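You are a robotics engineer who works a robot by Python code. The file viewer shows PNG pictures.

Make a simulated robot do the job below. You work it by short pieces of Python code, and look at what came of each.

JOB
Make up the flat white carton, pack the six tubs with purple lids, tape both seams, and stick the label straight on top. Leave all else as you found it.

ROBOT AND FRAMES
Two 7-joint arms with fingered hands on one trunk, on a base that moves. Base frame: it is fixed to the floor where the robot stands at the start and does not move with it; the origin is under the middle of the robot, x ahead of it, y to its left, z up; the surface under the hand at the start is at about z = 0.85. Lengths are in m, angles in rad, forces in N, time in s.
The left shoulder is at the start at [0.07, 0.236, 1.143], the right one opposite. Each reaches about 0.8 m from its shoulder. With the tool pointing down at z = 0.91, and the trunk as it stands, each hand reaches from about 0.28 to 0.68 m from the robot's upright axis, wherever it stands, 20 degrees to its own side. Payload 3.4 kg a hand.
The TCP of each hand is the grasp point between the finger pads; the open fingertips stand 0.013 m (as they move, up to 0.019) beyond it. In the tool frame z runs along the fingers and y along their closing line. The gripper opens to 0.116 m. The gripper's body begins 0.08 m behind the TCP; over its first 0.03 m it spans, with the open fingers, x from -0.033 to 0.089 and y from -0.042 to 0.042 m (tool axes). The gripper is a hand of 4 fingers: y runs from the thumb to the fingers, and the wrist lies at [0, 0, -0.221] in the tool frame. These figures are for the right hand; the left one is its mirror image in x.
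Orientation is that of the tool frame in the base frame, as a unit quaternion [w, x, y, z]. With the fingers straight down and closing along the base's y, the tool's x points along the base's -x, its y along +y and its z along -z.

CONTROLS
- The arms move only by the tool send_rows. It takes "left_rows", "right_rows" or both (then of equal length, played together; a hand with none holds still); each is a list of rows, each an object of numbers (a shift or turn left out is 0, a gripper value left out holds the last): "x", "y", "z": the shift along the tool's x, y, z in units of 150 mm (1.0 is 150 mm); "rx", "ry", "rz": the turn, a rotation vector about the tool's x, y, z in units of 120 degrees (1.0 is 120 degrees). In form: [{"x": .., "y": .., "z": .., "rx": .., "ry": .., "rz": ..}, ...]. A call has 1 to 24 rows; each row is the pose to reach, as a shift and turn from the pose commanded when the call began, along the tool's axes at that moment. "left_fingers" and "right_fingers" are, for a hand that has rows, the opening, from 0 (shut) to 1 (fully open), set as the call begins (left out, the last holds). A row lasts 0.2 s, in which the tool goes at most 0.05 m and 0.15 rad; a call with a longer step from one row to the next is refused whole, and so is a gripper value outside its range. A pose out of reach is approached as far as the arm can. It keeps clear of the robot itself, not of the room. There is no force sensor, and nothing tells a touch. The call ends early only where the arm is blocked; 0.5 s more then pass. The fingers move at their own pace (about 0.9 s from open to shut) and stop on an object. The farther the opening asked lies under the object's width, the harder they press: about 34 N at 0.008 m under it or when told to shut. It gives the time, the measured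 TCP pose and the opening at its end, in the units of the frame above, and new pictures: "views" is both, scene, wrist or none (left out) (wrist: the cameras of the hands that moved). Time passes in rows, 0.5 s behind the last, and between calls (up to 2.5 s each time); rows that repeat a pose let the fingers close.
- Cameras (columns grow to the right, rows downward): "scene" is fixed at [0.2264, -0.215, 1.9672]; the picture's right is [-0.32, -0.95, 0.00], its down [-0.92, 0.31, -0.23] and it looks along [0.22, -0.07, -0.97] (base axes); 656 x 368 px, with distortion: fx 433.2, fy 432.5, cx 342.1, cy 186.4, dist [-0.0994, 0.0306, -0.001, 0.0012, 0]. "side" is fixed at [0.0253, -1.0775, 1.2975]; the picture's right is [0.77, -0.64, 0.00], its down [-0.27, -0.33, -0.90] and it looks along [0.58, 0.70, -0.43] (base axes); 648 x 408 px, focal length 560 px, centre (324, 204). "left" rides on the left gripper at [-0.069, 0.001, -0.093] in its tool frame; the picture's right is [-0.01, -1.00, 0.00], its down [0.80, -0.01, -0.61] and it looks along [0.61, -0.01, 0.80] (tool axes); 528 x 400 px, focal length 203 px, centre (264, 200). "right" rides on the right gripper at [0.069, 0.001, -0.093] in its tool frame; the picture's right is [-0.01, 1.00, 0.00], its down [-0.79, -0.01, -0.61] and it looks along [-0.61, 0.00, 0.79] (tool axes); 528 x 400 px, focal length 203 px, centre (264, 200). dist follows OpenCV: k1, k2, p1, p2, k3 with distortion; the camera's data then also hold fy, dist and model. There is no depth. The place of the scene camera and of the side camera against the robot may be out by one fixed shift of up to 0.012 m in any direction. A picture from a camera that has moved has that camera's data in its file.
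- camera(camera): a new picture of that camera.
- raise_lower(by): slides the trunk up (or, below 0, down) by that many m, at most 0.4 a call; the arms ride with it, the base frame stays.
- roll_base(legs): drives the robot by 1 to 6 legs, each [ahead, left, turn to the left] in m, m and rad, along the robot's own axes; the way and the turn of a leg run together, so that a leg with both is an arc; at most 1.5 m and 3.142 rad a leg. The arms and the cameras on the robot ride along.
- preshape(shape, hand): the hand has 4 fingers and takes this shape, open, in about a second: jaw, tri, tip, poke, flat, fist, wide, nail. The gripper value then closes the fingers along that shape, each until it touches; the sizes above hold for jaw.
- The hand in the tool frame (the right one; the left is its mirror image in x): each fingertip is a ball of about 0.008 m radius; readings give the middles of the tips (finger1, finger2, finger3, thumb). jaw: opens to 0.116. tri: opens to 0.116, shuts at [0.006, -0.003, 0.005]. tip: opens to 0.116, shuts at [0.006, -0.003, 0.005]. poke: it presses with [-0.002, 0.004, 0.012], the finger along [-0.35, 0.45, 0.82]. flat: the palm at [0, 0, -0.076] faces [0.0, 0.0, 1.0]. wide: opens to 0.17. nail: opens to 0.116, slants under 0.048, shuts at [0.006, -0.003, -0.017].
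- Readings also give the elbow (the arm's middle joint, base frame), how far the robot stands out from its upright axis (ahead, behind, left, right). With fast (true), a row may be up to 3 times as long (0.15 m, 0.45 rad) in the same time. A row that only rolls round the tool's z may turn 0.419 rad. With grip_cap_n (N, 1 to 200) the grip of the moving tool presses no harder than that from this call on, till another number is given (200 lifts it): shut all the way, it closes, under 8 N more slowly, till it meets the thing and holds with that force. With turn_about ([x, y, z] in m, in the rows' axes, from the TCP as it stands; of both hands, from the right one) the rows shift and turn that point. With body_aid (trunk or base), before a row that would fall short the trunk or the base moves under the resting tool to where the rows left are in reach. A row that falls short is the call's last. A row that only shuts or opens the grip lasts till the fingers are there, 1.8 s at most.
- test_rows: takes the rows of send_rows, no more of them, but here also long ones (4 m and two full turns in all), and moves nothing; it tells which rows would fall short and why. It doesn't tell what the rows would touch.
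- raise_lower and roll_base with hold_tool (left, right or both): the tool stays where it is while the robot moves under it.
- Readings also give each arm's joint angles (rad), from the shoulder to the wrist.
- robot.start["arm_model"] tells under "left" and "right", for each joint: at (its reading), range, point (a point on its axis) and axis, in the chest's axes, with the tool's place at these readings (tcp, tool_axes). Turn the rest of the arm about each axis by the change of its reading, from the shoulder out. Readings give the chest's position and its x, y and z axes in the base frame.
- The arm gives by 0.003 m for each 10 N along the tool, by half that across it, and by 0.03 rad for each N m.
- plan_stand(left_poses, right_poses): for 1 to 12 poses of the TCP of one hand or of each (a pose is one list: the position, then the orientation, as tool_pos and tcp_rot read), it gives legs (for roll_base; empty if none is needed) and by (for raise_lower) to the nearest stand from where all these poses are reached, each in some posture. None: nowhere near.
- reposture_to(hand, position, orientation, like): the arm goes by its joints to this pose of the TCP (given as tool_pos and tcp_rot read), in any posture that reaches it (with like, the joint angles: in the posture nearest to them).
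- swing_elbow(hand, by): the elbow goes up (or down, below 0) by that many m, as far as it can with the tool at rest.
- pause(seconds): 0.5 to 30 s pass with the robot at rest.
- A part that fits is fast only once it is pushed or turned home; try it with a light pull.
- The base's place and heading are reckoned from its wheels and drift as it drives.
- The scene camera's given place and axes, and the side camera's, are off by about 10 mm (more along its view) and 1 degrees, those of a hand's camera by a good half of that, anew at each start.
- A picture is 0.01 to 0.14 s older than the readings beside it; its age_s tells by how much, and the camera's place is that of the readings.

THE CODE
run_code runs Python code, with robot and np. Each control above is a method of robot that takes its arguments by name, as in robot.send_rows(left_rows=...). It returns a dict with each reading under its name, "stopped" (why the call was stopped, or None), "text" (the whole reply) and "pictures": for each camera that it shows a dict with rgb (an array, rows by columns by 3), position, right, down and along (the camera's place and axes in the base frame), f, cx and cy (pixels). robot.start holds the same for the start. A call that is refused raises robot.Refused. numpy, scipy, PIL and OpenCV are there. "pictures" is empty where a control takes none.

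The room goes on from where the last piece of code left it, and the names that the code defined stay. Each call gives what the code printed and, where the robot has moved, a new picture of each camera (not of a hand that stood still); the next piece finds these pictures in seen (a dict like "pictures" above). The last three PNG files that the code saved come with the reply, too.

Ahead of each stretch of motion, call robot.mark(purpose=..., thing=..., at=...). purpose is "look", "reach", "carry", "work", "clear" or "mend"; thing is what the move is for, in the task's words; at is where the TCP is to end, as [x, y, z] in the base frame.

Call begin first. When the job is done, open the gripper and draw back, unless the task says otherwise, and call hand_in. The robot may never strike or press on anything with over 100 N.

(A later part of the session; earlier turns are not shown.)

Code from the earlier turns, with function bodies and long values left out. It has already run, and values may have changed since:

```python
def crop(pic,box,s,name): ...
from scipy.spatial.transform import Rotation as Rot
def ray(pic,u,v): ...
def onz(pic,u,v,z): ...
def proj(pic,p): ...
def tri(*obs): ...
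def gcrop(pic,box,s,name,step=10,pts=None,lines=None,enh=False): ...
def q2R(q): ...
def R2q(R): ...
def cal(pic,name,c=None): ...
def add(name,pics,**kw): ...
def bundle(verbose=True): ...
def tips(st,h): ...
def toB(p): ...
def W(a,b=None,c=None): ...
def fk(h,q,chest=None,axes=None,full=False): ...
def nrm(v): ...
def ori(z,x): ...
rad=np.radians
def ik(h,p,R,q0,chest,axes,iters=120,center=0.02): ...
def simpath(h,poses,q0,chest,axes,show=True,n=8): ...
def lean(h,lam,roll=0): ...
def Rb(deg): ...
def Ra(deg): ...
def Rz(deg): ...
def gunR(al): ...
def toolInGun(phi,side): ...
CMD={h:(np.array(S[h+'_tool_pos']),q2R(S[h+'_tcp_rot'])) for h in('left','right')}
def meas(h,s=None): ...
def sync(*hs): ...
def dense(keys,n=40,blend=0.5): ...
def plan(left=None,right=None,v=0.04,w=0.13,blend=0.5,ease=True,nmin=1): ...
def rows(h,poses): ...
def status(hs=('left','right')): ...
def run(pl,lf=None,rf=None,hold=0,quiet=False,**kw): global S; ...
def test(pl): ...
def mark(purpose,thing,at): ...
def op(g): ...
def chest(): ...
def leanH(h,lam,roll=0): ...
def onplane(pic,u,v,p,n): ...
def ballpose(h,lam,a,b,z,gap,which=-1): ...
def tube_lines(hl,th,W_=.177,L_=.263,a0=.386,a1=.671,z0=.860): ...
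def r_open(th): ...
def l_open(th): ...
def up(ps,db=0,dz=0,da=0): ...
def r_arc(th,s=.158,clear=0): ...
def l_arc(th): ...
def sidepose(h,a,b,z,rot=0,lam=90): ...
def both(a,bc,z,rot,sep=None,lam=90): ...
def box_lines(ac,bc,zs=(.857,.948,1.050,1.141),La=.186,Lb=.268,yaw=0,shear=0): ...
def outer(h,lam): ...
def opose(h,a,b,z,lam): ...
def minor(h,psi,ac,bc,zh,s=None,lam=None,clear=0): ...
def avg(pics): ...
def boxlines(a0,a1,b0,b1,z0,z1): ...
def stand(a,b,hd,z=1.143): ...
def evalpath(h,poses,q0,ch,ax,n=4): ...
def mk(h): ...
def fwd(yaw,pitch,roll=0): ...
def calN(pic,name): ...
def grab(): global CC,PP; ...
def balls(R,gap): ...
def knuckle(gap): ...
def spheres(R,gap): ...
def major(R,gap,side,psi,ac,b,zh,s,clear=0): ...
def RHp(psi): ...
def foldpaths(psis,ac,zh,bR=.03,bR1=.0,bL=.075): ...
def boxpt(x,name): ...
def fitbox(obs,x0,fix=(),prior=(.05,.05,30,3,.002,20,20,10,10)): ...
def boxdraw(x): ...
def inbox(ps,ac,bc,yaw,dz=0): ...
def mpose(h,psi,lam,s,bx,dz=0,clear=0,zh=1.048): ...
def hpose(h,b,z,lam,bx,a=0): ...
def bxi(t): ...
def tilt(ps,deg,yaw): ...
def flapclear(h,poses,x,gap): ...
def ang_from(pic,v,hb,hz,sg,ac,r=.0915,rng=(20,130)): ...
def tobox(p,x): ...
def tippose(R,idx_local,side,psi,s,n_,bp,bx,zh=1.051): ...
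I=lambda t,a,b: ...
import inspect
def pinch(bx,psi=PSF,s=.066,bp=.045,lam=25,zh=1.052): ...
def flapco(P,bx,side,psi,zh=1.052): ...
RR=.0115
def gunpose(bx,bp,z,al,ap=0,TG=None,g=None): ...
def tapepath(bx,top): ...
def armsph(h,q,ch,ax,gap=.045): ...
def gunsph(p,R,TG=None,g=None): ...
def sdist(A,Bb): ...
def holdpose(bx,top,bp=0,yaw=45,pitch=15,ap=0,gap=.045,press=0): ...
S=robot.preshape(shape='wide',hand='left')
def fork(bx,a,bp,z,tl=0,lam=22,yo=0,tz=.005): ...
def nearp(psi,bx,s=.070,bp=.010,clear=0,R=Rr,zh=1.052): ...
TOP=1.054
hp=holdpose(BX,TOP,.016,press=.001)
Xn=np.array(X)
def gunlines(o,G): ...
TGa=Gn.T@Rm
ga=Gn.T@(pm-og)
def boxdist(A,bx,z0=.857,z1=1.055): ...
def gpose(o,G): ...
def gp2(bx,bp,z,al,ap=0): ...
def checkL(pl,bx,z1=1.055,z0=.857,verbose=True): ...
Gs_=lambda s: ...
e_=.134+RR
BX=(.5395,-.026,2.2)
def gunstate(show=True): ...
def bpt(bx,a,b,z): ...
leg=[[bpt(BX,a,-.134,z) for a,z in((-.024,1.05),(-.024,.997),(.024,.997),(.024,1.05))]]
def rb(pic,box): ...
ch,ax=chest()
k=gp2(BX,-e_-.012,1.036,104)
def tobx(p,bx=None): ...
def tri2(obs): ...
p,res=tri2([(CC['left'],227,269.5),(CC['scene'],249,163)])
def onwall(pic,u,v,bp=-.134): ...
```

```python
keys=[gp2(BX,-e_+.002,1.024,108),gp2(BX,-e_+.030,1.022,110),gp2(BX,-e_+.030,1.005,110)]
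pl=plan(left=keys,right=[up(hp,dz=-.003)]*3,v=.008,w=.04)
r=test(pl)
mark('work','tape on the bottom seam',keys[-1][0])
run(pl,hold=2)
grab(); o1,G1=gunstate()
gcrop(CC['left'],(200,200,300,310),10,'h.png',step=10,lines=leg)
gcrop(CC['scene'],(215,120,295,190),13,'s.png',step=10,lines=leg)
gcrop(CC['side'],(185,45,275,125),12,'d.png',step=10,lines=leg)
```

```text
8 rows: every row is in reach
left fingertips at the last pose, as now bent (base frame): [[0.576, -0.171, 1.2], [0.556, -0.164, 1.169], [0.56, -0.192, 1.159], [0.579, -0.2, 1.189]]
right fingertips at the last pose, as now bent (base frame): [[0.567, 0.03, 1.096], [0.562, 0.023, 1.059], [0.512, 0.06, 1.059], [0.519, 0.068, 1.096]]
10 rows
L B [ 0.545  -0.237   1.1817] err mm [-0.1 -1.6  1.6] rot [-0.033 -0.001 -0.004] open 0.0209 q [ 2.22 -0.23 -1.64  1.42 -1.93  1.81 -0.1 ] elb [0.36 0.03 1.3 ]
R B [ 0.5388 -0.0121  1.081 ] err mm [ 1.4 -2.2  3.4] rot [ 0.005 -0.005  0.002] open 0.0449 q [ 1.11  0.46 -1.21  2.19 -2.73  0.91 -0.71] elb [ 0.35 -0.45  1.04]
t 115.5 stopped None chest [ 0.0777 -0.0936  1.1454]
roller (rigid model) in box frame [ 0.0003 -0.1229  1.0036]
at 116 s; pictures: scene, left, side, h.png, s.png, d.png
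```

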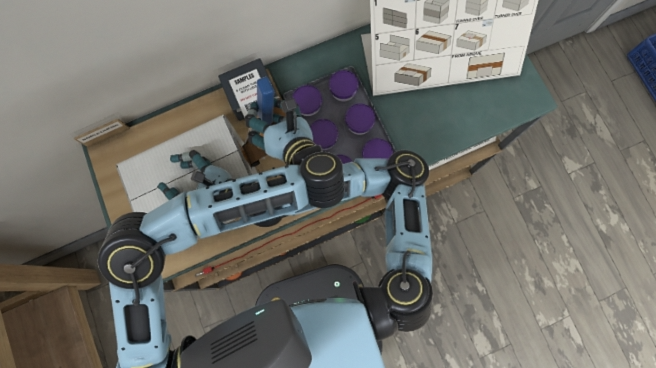

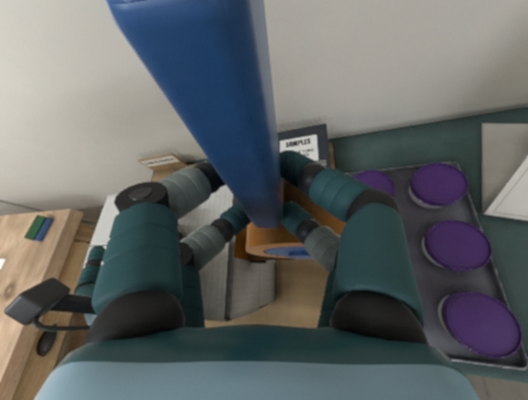

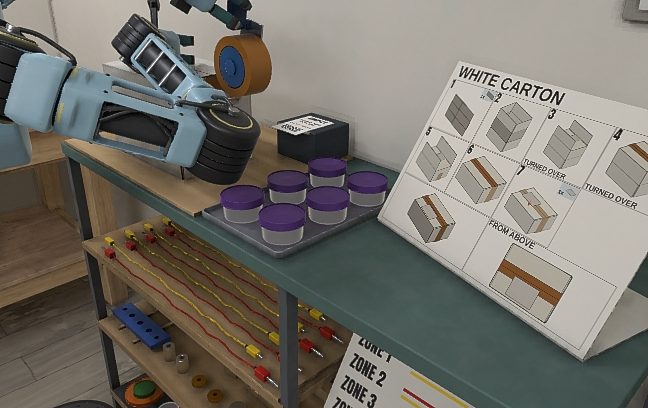

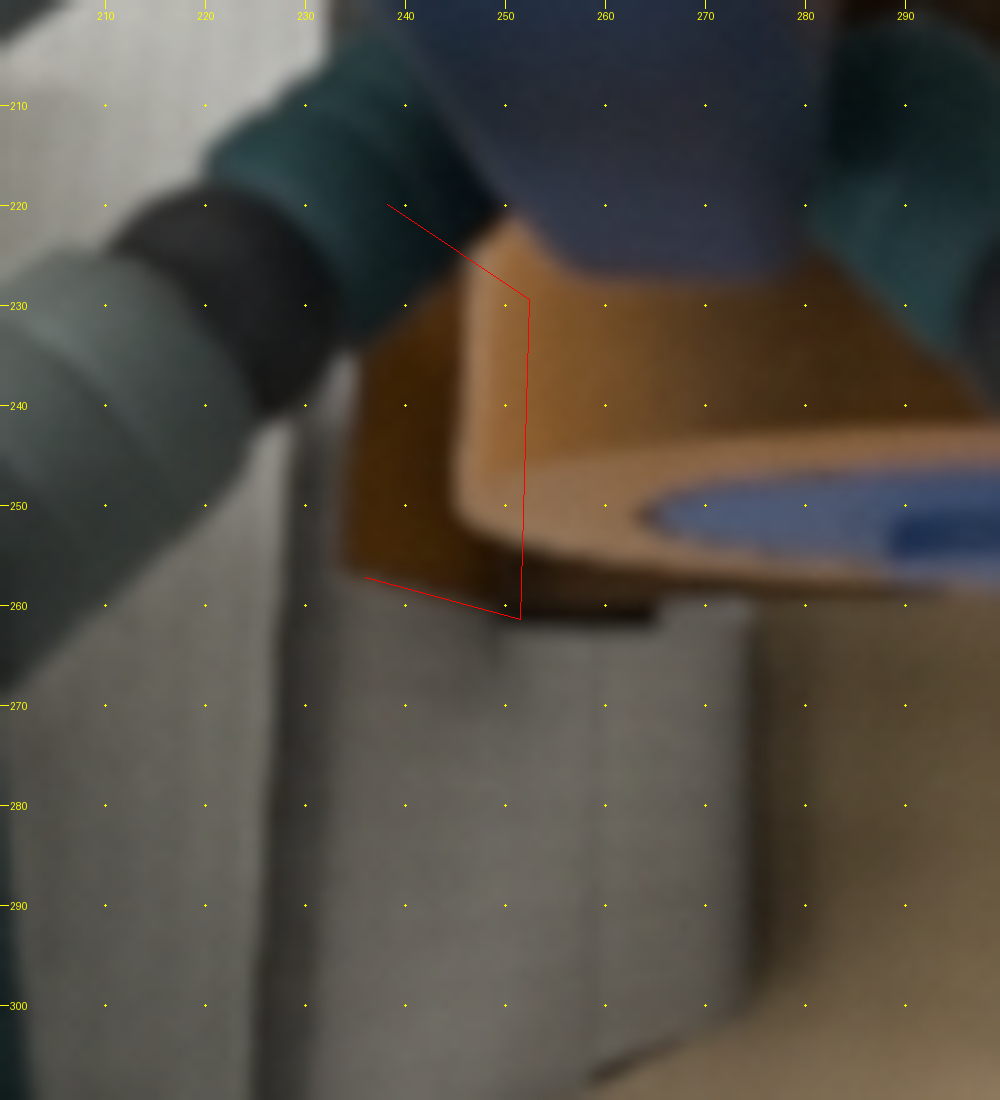

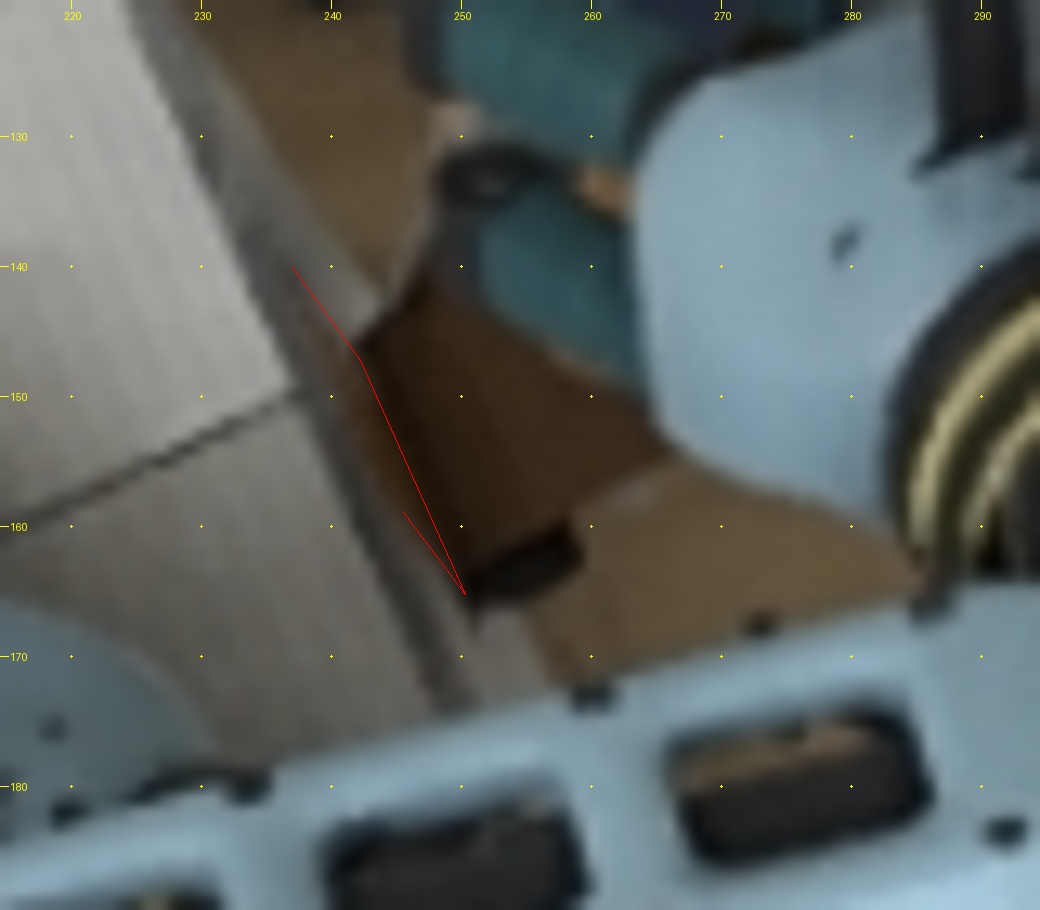

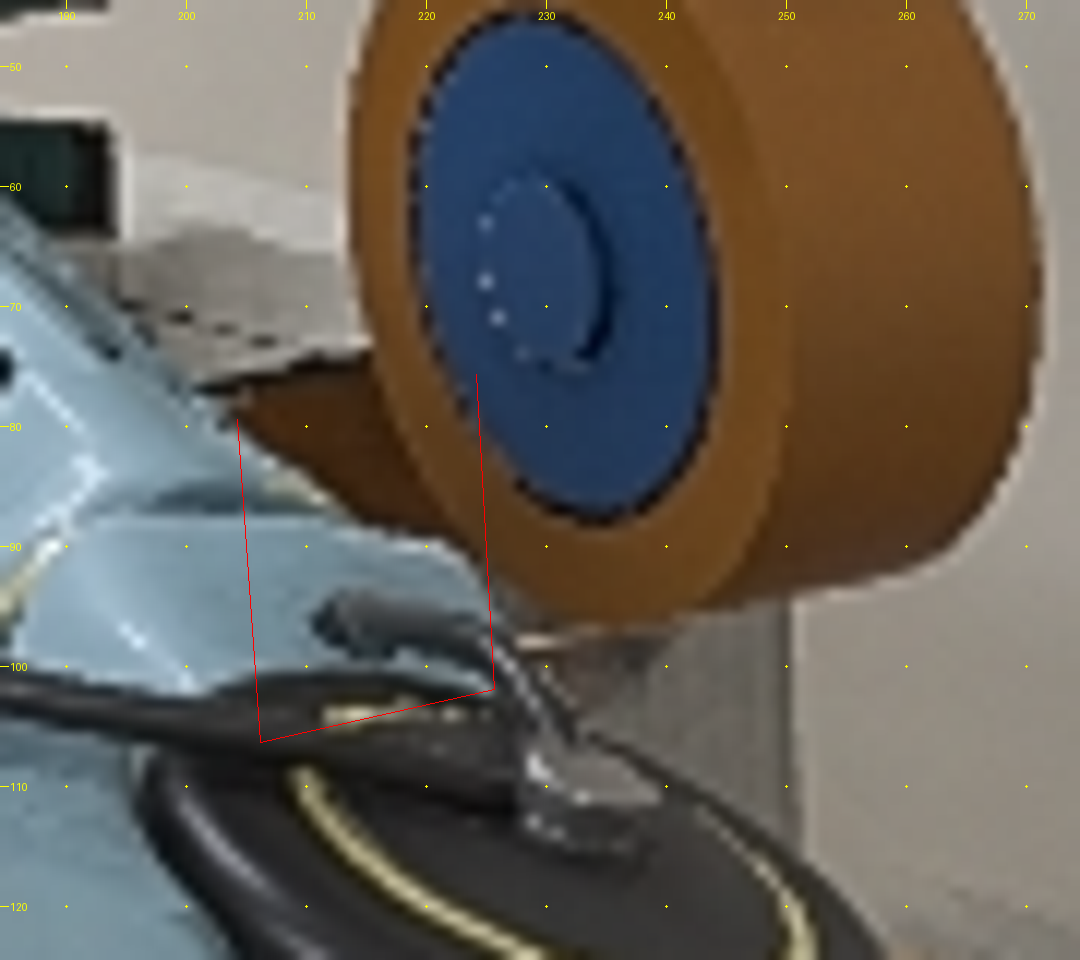

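```python
keys=[gp2(BX,-e_+.029,1.035,107),gp2(BX,-e_+.026,1.058,104),gp2(BX,-e_+.020,1.068,102),gp2(BX,-.122,1.069,100),gp2(BX,-.116,1.063,98),gp2(BX,-.106,1.061,96)]
pl=plan(left=keys,v=.009,w=.04,blend=.3)
checkL({'left':pl['left'][-4:]},BX)
run(pl)
grab(); o1,G1=gunstate()
gcrop(CC['left'],(190,180,310,310),8,'h.png',step=10,lines=leg)
gcrop(CC['scene'],(190,110,295,200),10,'s.png',step=10,lines=leg)
gcrop(CC['side'],(165,25,275,125),10,'d.png',step=10,lines=leg+gunlines(o1,G1))
```

```text
0 e0.000 [ 2.31 -0.04 -1.53  1.5  -1.88  1.8  -0.1 ] gun-box (-0.002, 0) arm-box (0.178, 17) gun-R (0.036, 2, 43) L-R (0.084, 14, 11) amax 0.607 zmin 1.053
1 e0.000 [ 2.32  0.   -1.53  1.55 -1.87  1.78 -0.07] gun-box (-0.004, 0) arm-box (0.175, 17) gun-R (0.032, 2, 43) L-R (0.081, 14, 11) amax 0.607 zmin 1.051
2 e0.000 [ 2.32  0.04 -1.54  1.6  -1.86  1.77 -0.05] gun-box (-0.006, 0) arm-box (0.174, 17) gun-R (0.028, 2, 43) L-R (0.079, 14, 11) amax 0.606 zmin 1.049
3 e0.000 [ 2.33  0.06 -1.54  1.62 -1.85  1.76 -0.04] gun-box (-0.006, 0) arm-box (0.174, 17) gun-R (0.026, 2, 43) L-R (0.079, 14, 11) amax 0.606 zmin 1.049
14 rows
L B [ 0.542  -0.1803  1.2551] err mm [-0.9  0.5  1.4] rot [ 0.007  0.002 -0.002] open 0.0217 q [ 2.37  0.05 -1.56  1.61 -1.82  1.75 -0.04] elb [0.36 0.1  1.34]
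t 118.9 stopped None chest [ 0.0764 -0.0933  1.1442]
roller (rigid model) in box frame [-0.0011 -0.104   1.0628]
at 119 s; pictures: scene, left, side, h.png, s.png, d.png
```

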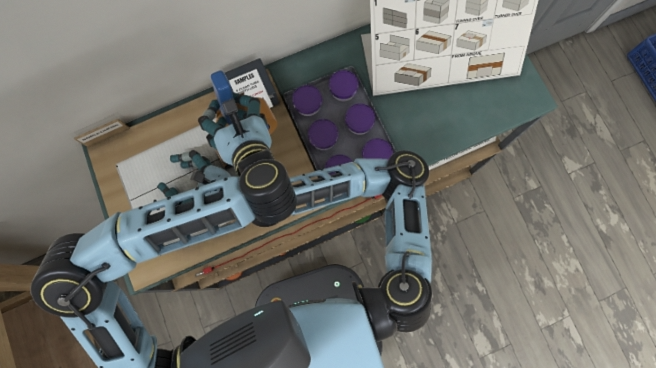

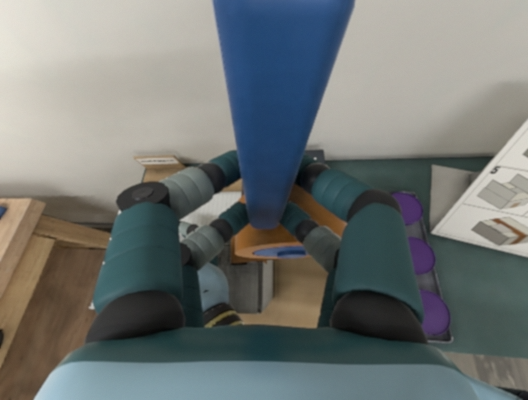

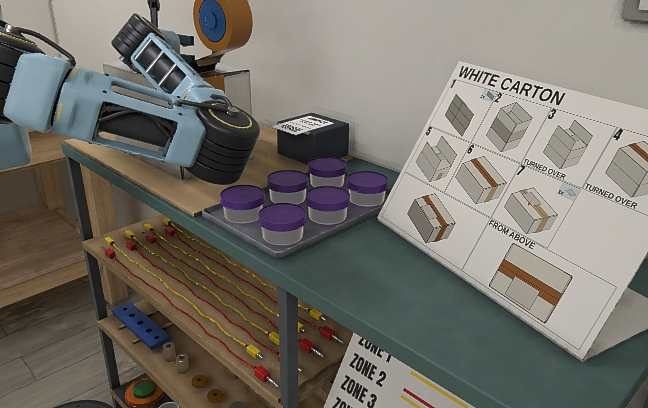

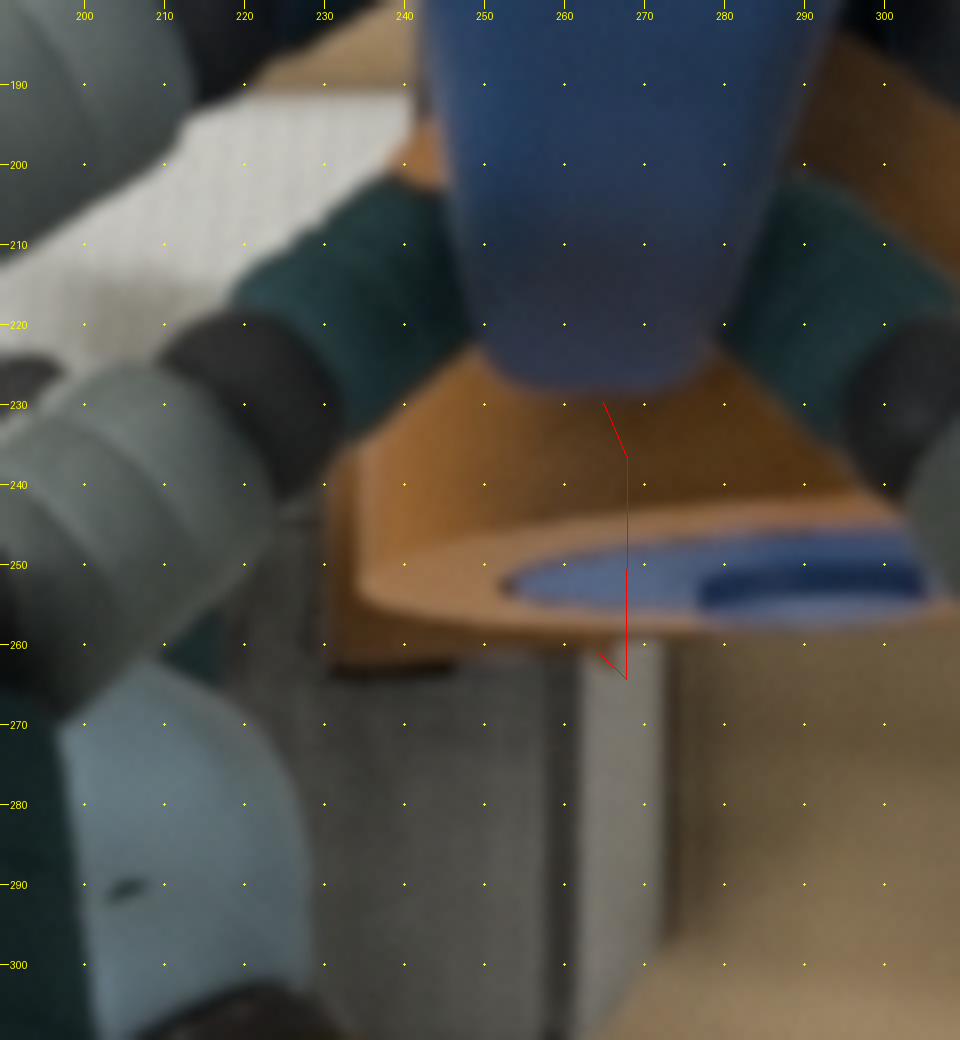

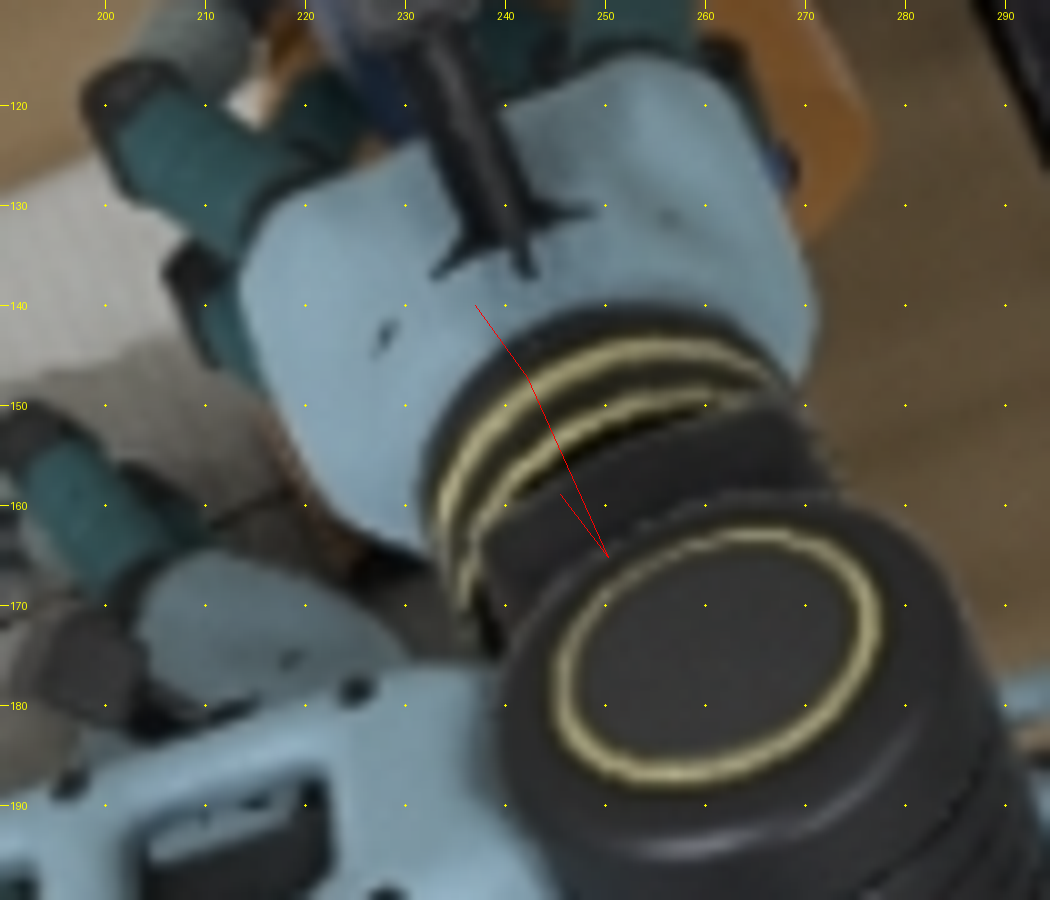

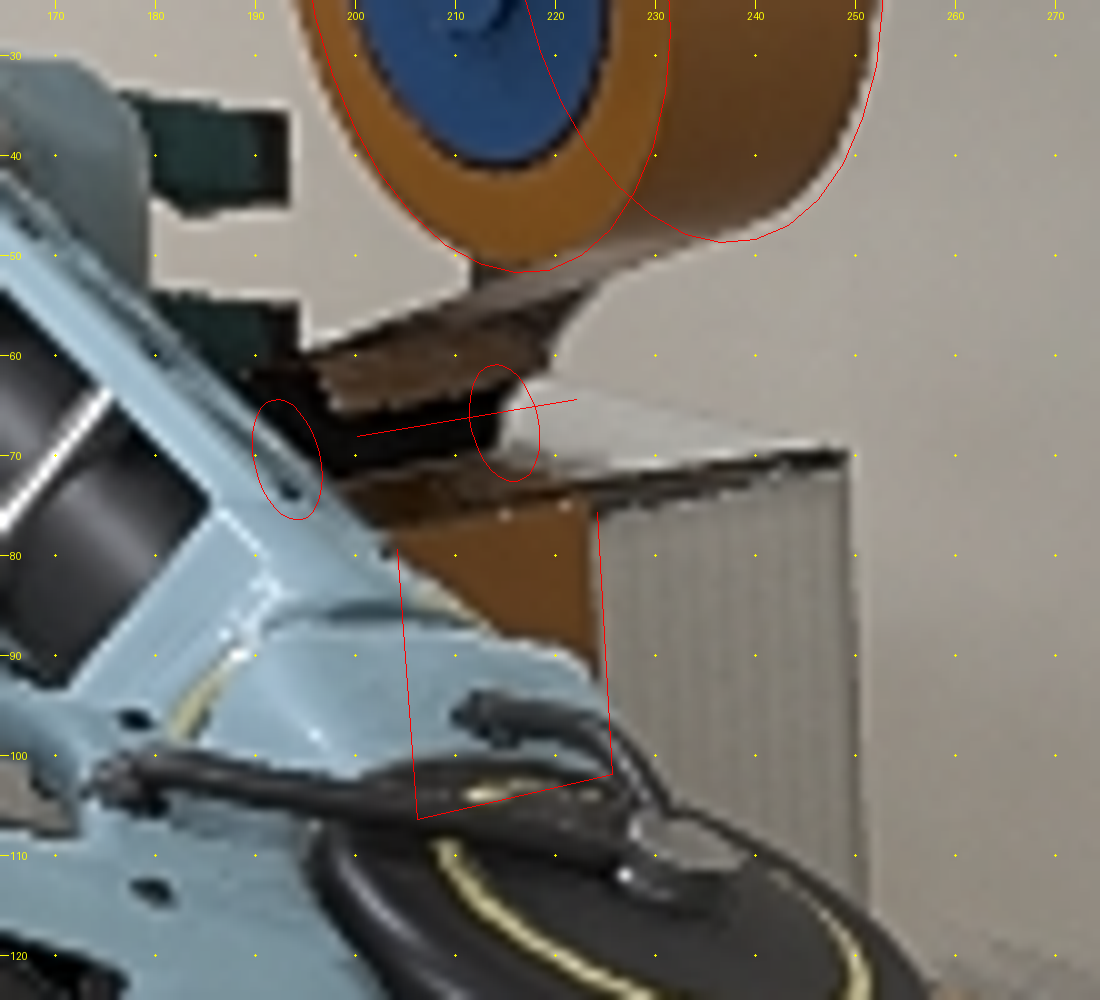

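```python
h2=holdpose(BX,TOP,.03,ap=-.0775,press=.004)
rk=[up(hp,dz=.009,da=-.006),(h2[0]+W(.03,-.004,.016),h2[1]),up(h2,dz=.010,da=.004),h2]
pl=plan(right=rk,v=.018,w=.08,blend=.4)
r=test(pl)
mark('work','carton (hold it by the near flap)',h2[0])
if 'every row' in r['text']:
    run(pl); status(['left'])
    T=tips(S,'right'); print(np.round([tobx(t) for t in T],4))
    grab(); o1,G1=gunstate()
    gcrop(CC['right'],(150,60,528,400),3,'h.png',step=20)
    gcrop(CC['scene'],(100,100,295,260),6,'s.png',step=10,lines=boxdraw(Xn))
    gcrop(CC['side'],(125,15,275,125),8,'d.png',step=10,lines=leg+gunlines(o1,G1))
```

```text
7 rows: every row is in reach
right fingertips at the last pose, as now bent (base frame): [[0.49, 0.033, 1.096], [0.484, 0.026, 1.059], [0.436, 0.063, 1.059], [0.442, 0.071, 1.096]]
7 rows
R B [ 0.4611 -0.0002  1.0809] err mm [ 0.1 -1.3  3.3] rot [ 0.001 -0.002  0.002] open 0.0444 q [ 1.33  0.46 -1.43  2.41 -2.86  1.09 -0.36] elb [ 0.37 -0.45  1.09]
t 121.0 stopped None chest [ 0.0784 -0.0917  1.1417]
L B [ 0.5421 -0.18    1.2548] err mm [-0.8  0.8  1.1] rot [ 0.007  0.002 -0.002] open 0.0218 q [ 2.37  0.05 -1.56  1.6  -1.82  1.75 -0.05] elb [0.36 0.1  1.34]
t 121.0 stopped None chest [ 0.0784 -0.0917  1.1417]
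[[-0.0491  0.0125  1.0978]
 [-0.0559  0.008   1.0618]
 [-0.099   0.0498  1.0607]
 [-0.0915  0.0564  1.098 ]]
roller (rigid model) in box frame [-0.0009 -0.1037  1.0625]
at 121 s; pictures: scene, right, side, h.png, s.png, d.png
```

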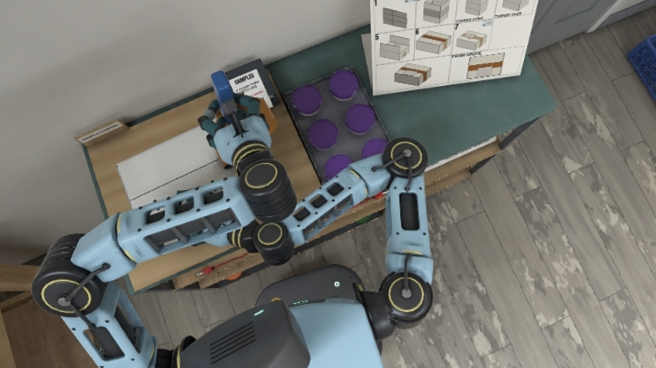

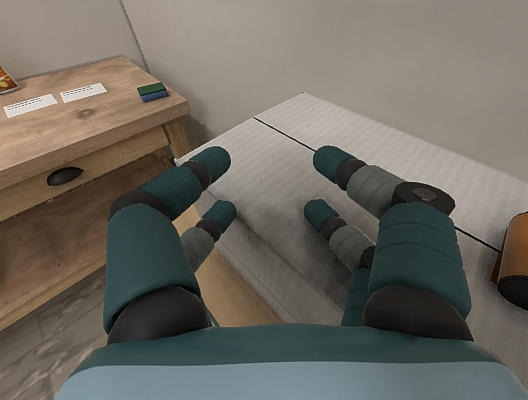

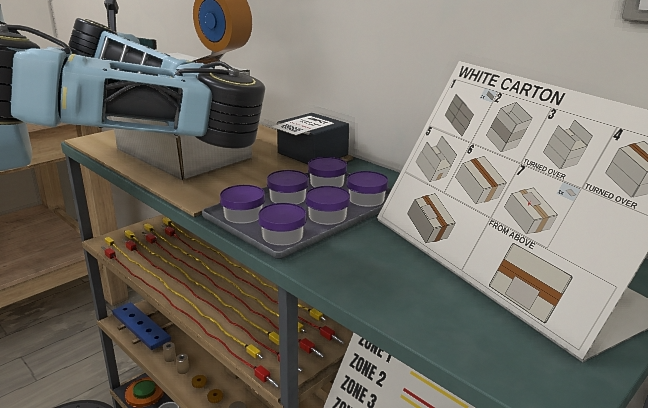

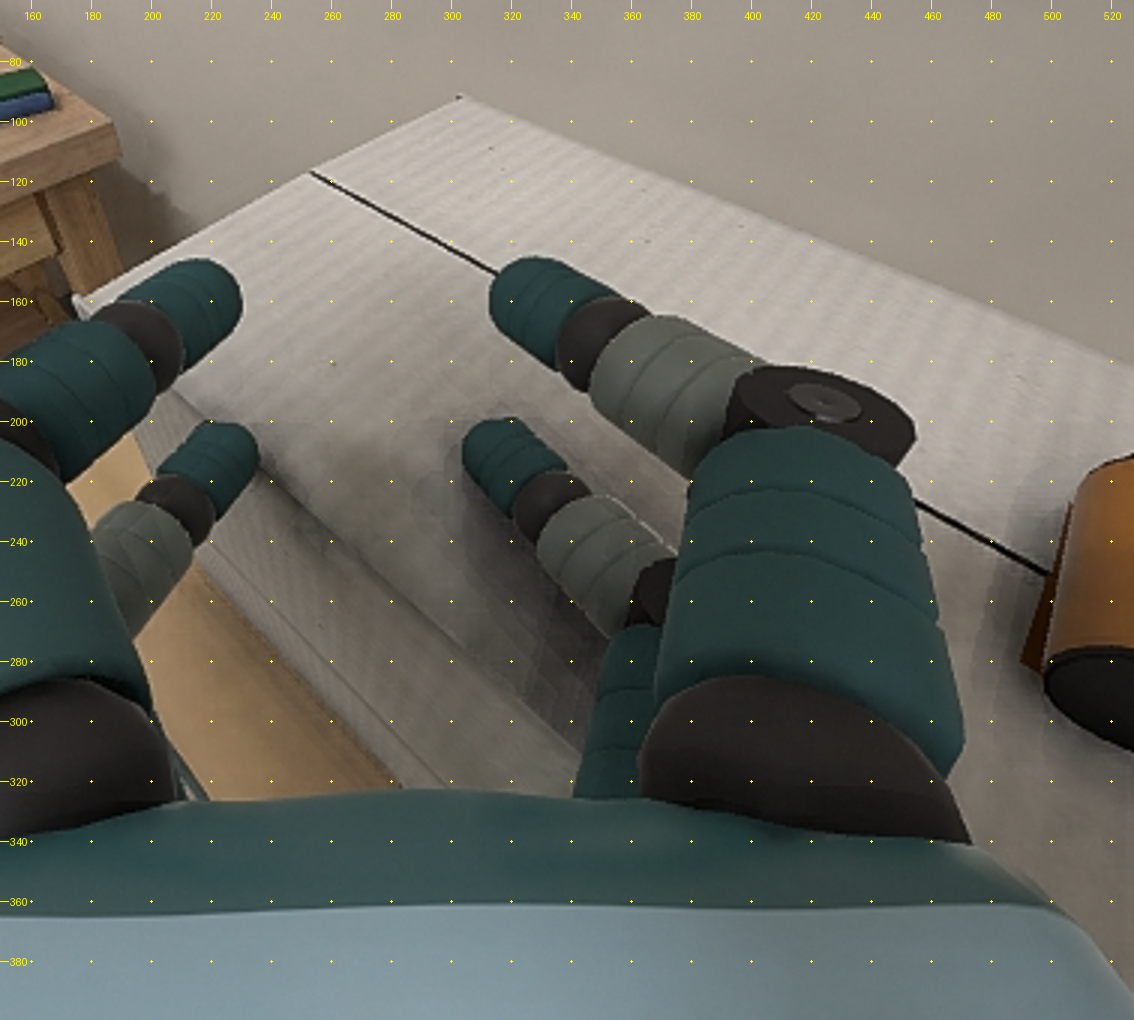

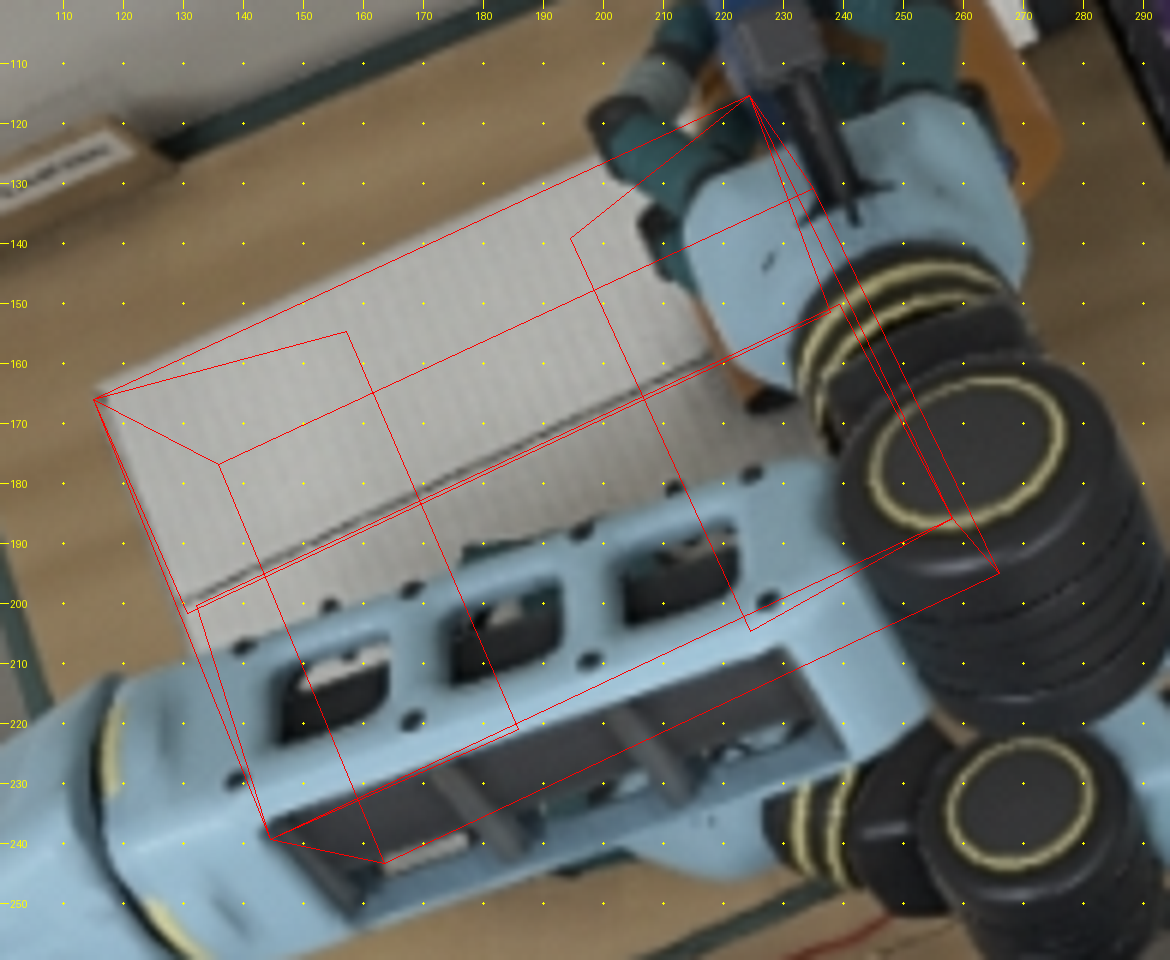

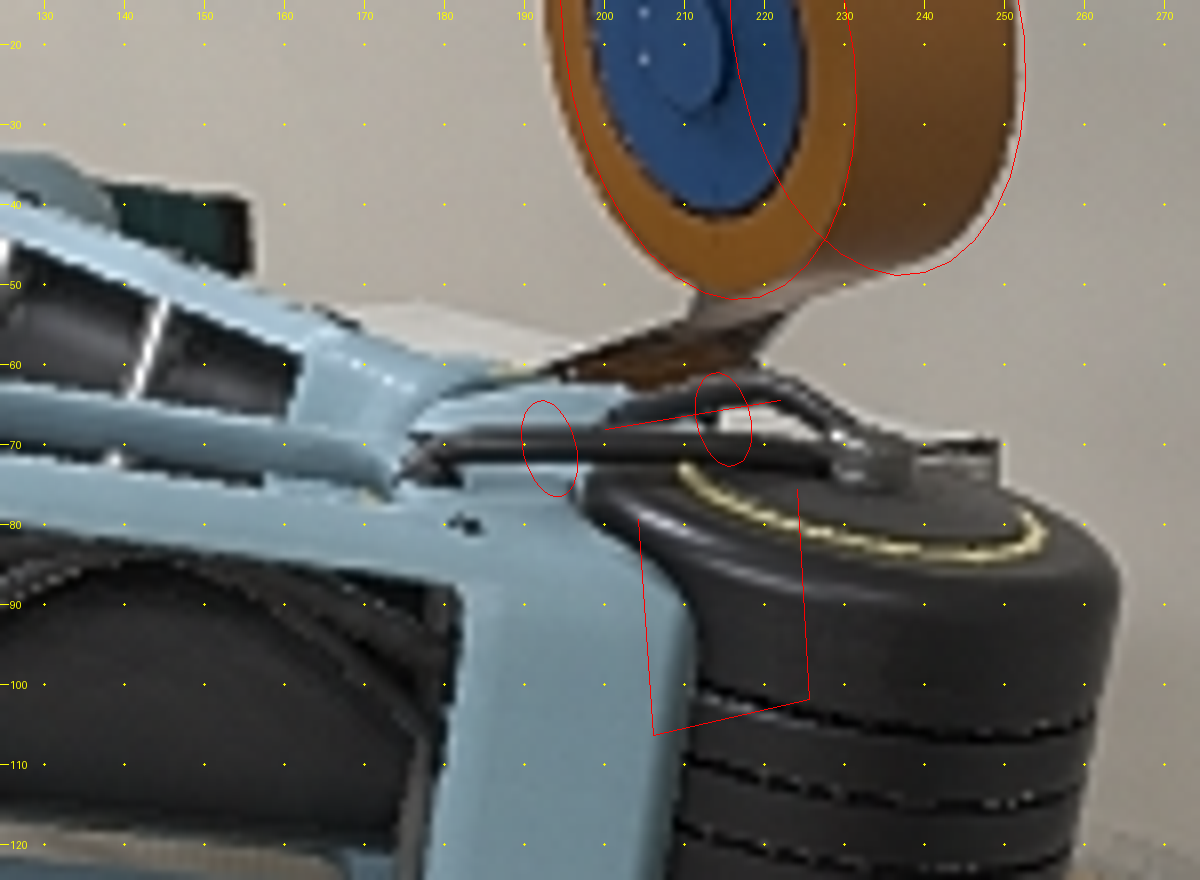

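```python
def gvec(al): t=rad(al); return np.array([-ga[0]*np.cos(t)-ga[1]*np.sin(t),-ga[0]*np.sin(t)+ga[1]*np.cos(t)])
def gforce(bx,bp,z,al,F,ap=0,c=.135,ct=.0004,wt=3.):
    "command so that the roller is at (bp,z) with handle angle al while the carton pushes it with F=(Fb,Fz)"
    g=gvec(al); F=np.array(F,float); M=-(g[0]*F[1]-g[1]*F[0])+wt*(.097*np.cos(rad(al))+.012*np.sin(rad(al)))
    ac=al-np.degrees(c*M); gc=np.array([bp,z])+g-ct*F-[0,.0014]; r=gc-gvec(ac)
    return gp2(bx,r[0],r[1],ac,ap)
ZT=1.0555+RR
k=gforce(BX,-.099,ZT,98,(0,8)); print(toB(k[0]),toB(CMD['left'][0]),np.degrees(Rot.from_matrix(k[1]@CMD['left'][1].T).magnitude()))
keys=[gforce(BX,b,ZT,al,(-.5,N),ap=.001) for b,al,N in((-.06,92,8.5),(-.02,84,8.5),(.02,73,8),(.06,60,7),(.09,49,6),(.115,40,5.5))]
pl=plan(left=keys,v=.028,w=.08)
checkL(pl,BX); r=test(pl)
```

```text
[ 0.5429 -0.1805  1.2533] [ 0.5429 -0.1808  1.2537] 1.3973664079450732
0 e0.000 [ 2.37  0.12 -1.56  1.68 -1.81  1.73 -0.02] gun-box (-0.006, 0) arm-box (0.173, 23) gun-R (0.057, 2, 34) L-R (0.11, 22, 15) amax 0.606 zmin 1.049
1 e0.000 [ 2.37  0.24 -1.55  1.79 -1.81  1.72  0.02] gun-box (-0.006, 0) arm-box (0.174, 23) gun-R (0.046, 2, 34) L-R (0.097, 41, 15) amax 0.606 zmin 1.049
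2 e0.000 [ 2.38  0.36 -1.54  1.89 -1.8   1.7   0.04] gun-box (-0.006, 0) arm-box (0.176, 17) gun-R (0.039, 2, 34) L-R (0.089, 41, 15) amax 0.605 zmin 1.049
3 e0.000 [ 2.38  0.47 -1.53  1.98 -1.8   1.68  0.05] gun-box (-0.006, 0) arm-box (0.176, 17) gun-R (0.033, 2, 32) L-R (0.083, 14, 15) amax 0.604 zmin 1.049
4 e0.000 [ 2.38  0.59 -1.52  2.06 -1.79  1.66  0.05] gun-box (-0.005, 0) arm-box (0.177, 17) gun-R (0.028, 2, 31) L-R (0.081, 14, 15) amax 0.603 zmin 1.050
5 e0.000 [ 2.37  0.72 -1.5   2.14 -1.79  1.63  0.05] gun-box (-0.006, 0) arm-box (0.176, 17) gun-R (0.022, 4, 19) L-R (0.083, 14, 15) amax 0.602 zmin 1.049
6 e0.000 [ 2.36  0.85 -1.48  2.21 -1.78  1.6   0.04] gun-box (-0.006, 0) arm-box (0.174, 17) gun-R (0.016, 4, 17) L-R (0.091, 14, 15) amax 0.601 zmin 1.049
7 e0.000 [ 2.34  0.98 -1.46  2.27 -1.77  1.56  0.01] gun-box (-0.006, 0) arm-box (0.172, 17) gun-R (0.013, 4, 17) L-R (0.103, 42, 15) amax 0.601 zmin 1.049
8 e0.000 [ 2.32  1.12 -1.44  2.32 -1.76  1.51 -0.02] gun-box (-0.007, 0) arm-box (0.168, 17) gun-R (0.016, 4, 17) L-R (0.113, 42, 15) amax 0.600 zmin 1.048
9 e0.000 [ 2.3   1.26 -1.42  2.36 -1.74  1.45 -0.06] gun-box (-0.008, 0) arm-box (0.164, 17) gun-R (0.024, 4, 17) L-R (0.127, 28, 15) amax 0.599 zmin 1.047
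10 e0.000 [ 2.28  1.4  -1.4   2.39 -1.71  1.39 -0.12] gun-box (-0.009, 0) arm-box (0.159, 17) gun-R (0.034, 4, 17) L-R (0.144, 28, 15) amax 0.598 zmin 1.046
11 e0.000 [ 2.25  1.55 -1.39  2.4  -1.68  1.31 -0.18] gun-box (-0.01, 0) arm-box (0.155, 17) gun-R (0.046, 4, 17) L-R (0.162, 28, 15) amax 0.597 zmin 1.045
12 e0.000 [ 2.23  1.68 -1.39  2.41 -1.63  1.22 -0.25] gun-box (-0.011, 0) arm-box (0.154, 17) gun-R (0.058, 4, 17) L-R (0.171, 24, 23) amax 0.596 zmin 1.044
13 e0.000 [ 2.21  1.81 -1.41  2.4  -1.57  1.14 -0.33] gun-box (-0.012, 0) arm-box (0.156, 17) gun-R (0.071, 4, 23) L-R (0.182, 24, 23) amax 0.595 zmin 1.043
14 e0.000 [ 2.2   1.93 -1.44  2.38 -1.5   1.07 -0.43] gun-box (-0.012, 0) arm-box (0.161, 17) gun-R (0.079, 4, 23) L-R (0.195, 24, 23) amax 0.595 zmin 1.042
15 e0.000 [ 2.19  1.97 -1.45  2.37 -1.47  1.04 -0.47] gun-box (-0.012, 0) arm-box (0.164, 17) gun-R (0.084, 4, 23) L-R (0.198, 0, 28) amax 0.594 zmin 1.042
16 rows: every row is in reach
left fingertips at the last pose, as now bent (base frame): [[0.514, 0.293, 1.213], [0.499, 0.267, 1.19], [0.502, 0.246, 1.212], [0.518, 0.271, 1.234]]
at 121 s; pictures: scene, side
```

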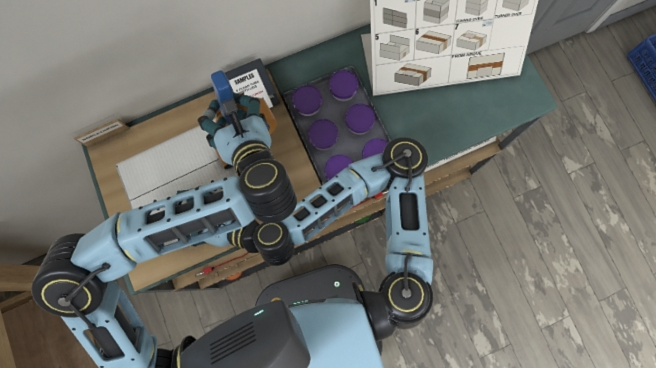

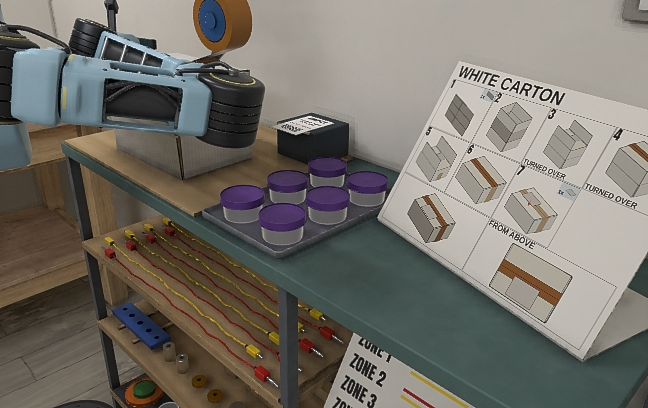

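```python
mark('work','tape on the bottom seam',keys[-1][0])
run(pl); status(['right'])
grab(); o1,G1=gunstate()
gcrop(CC['right'],(150,0,528,340),3,'h.png',step=20,lines=gunlines(o1,G1))
gcrop(CC['scene'],(60,100,295,260),5,'s.png',step=10,lines=boxdraw(Xn))
gcrop(CC['left'],(150,150,380,330),5,'d.png',step=10,lines=gunlines(o1,G1))
```

```text
16 rows
L B [0.53   0.2233 1.2125] err mm [1.6 1.9 0.9] rot [-0.02  -0.001  0.   ] open 0.0219 q [ 2.2   1.98 -1.46  2.37 -1.46  1.03 -0.46] elb [0.12 0.4  1.1 ]
t 124.8 stopped None chest [ 0.0751 -0.0906  1.1437]
R B [0.4613 0.0002 1.0806] err mm [ 0.4 -0.9  3. ] rot [-0.006 -0.001  0.   ] open 0.0451 q [ 1.33  0.46 -1.43  2.41 -2.86  1.08 -0.36] elb [ 0.36 -0.45  1.09]
t 124.8 stopped None chest [ 0.0751 -0.0906  1.1437]
roller (rigid model) in box frame [0.0027 0.1255 1.0572]
at 125 s; pictures: scene, left, side, h.png, s.png, d.png
```

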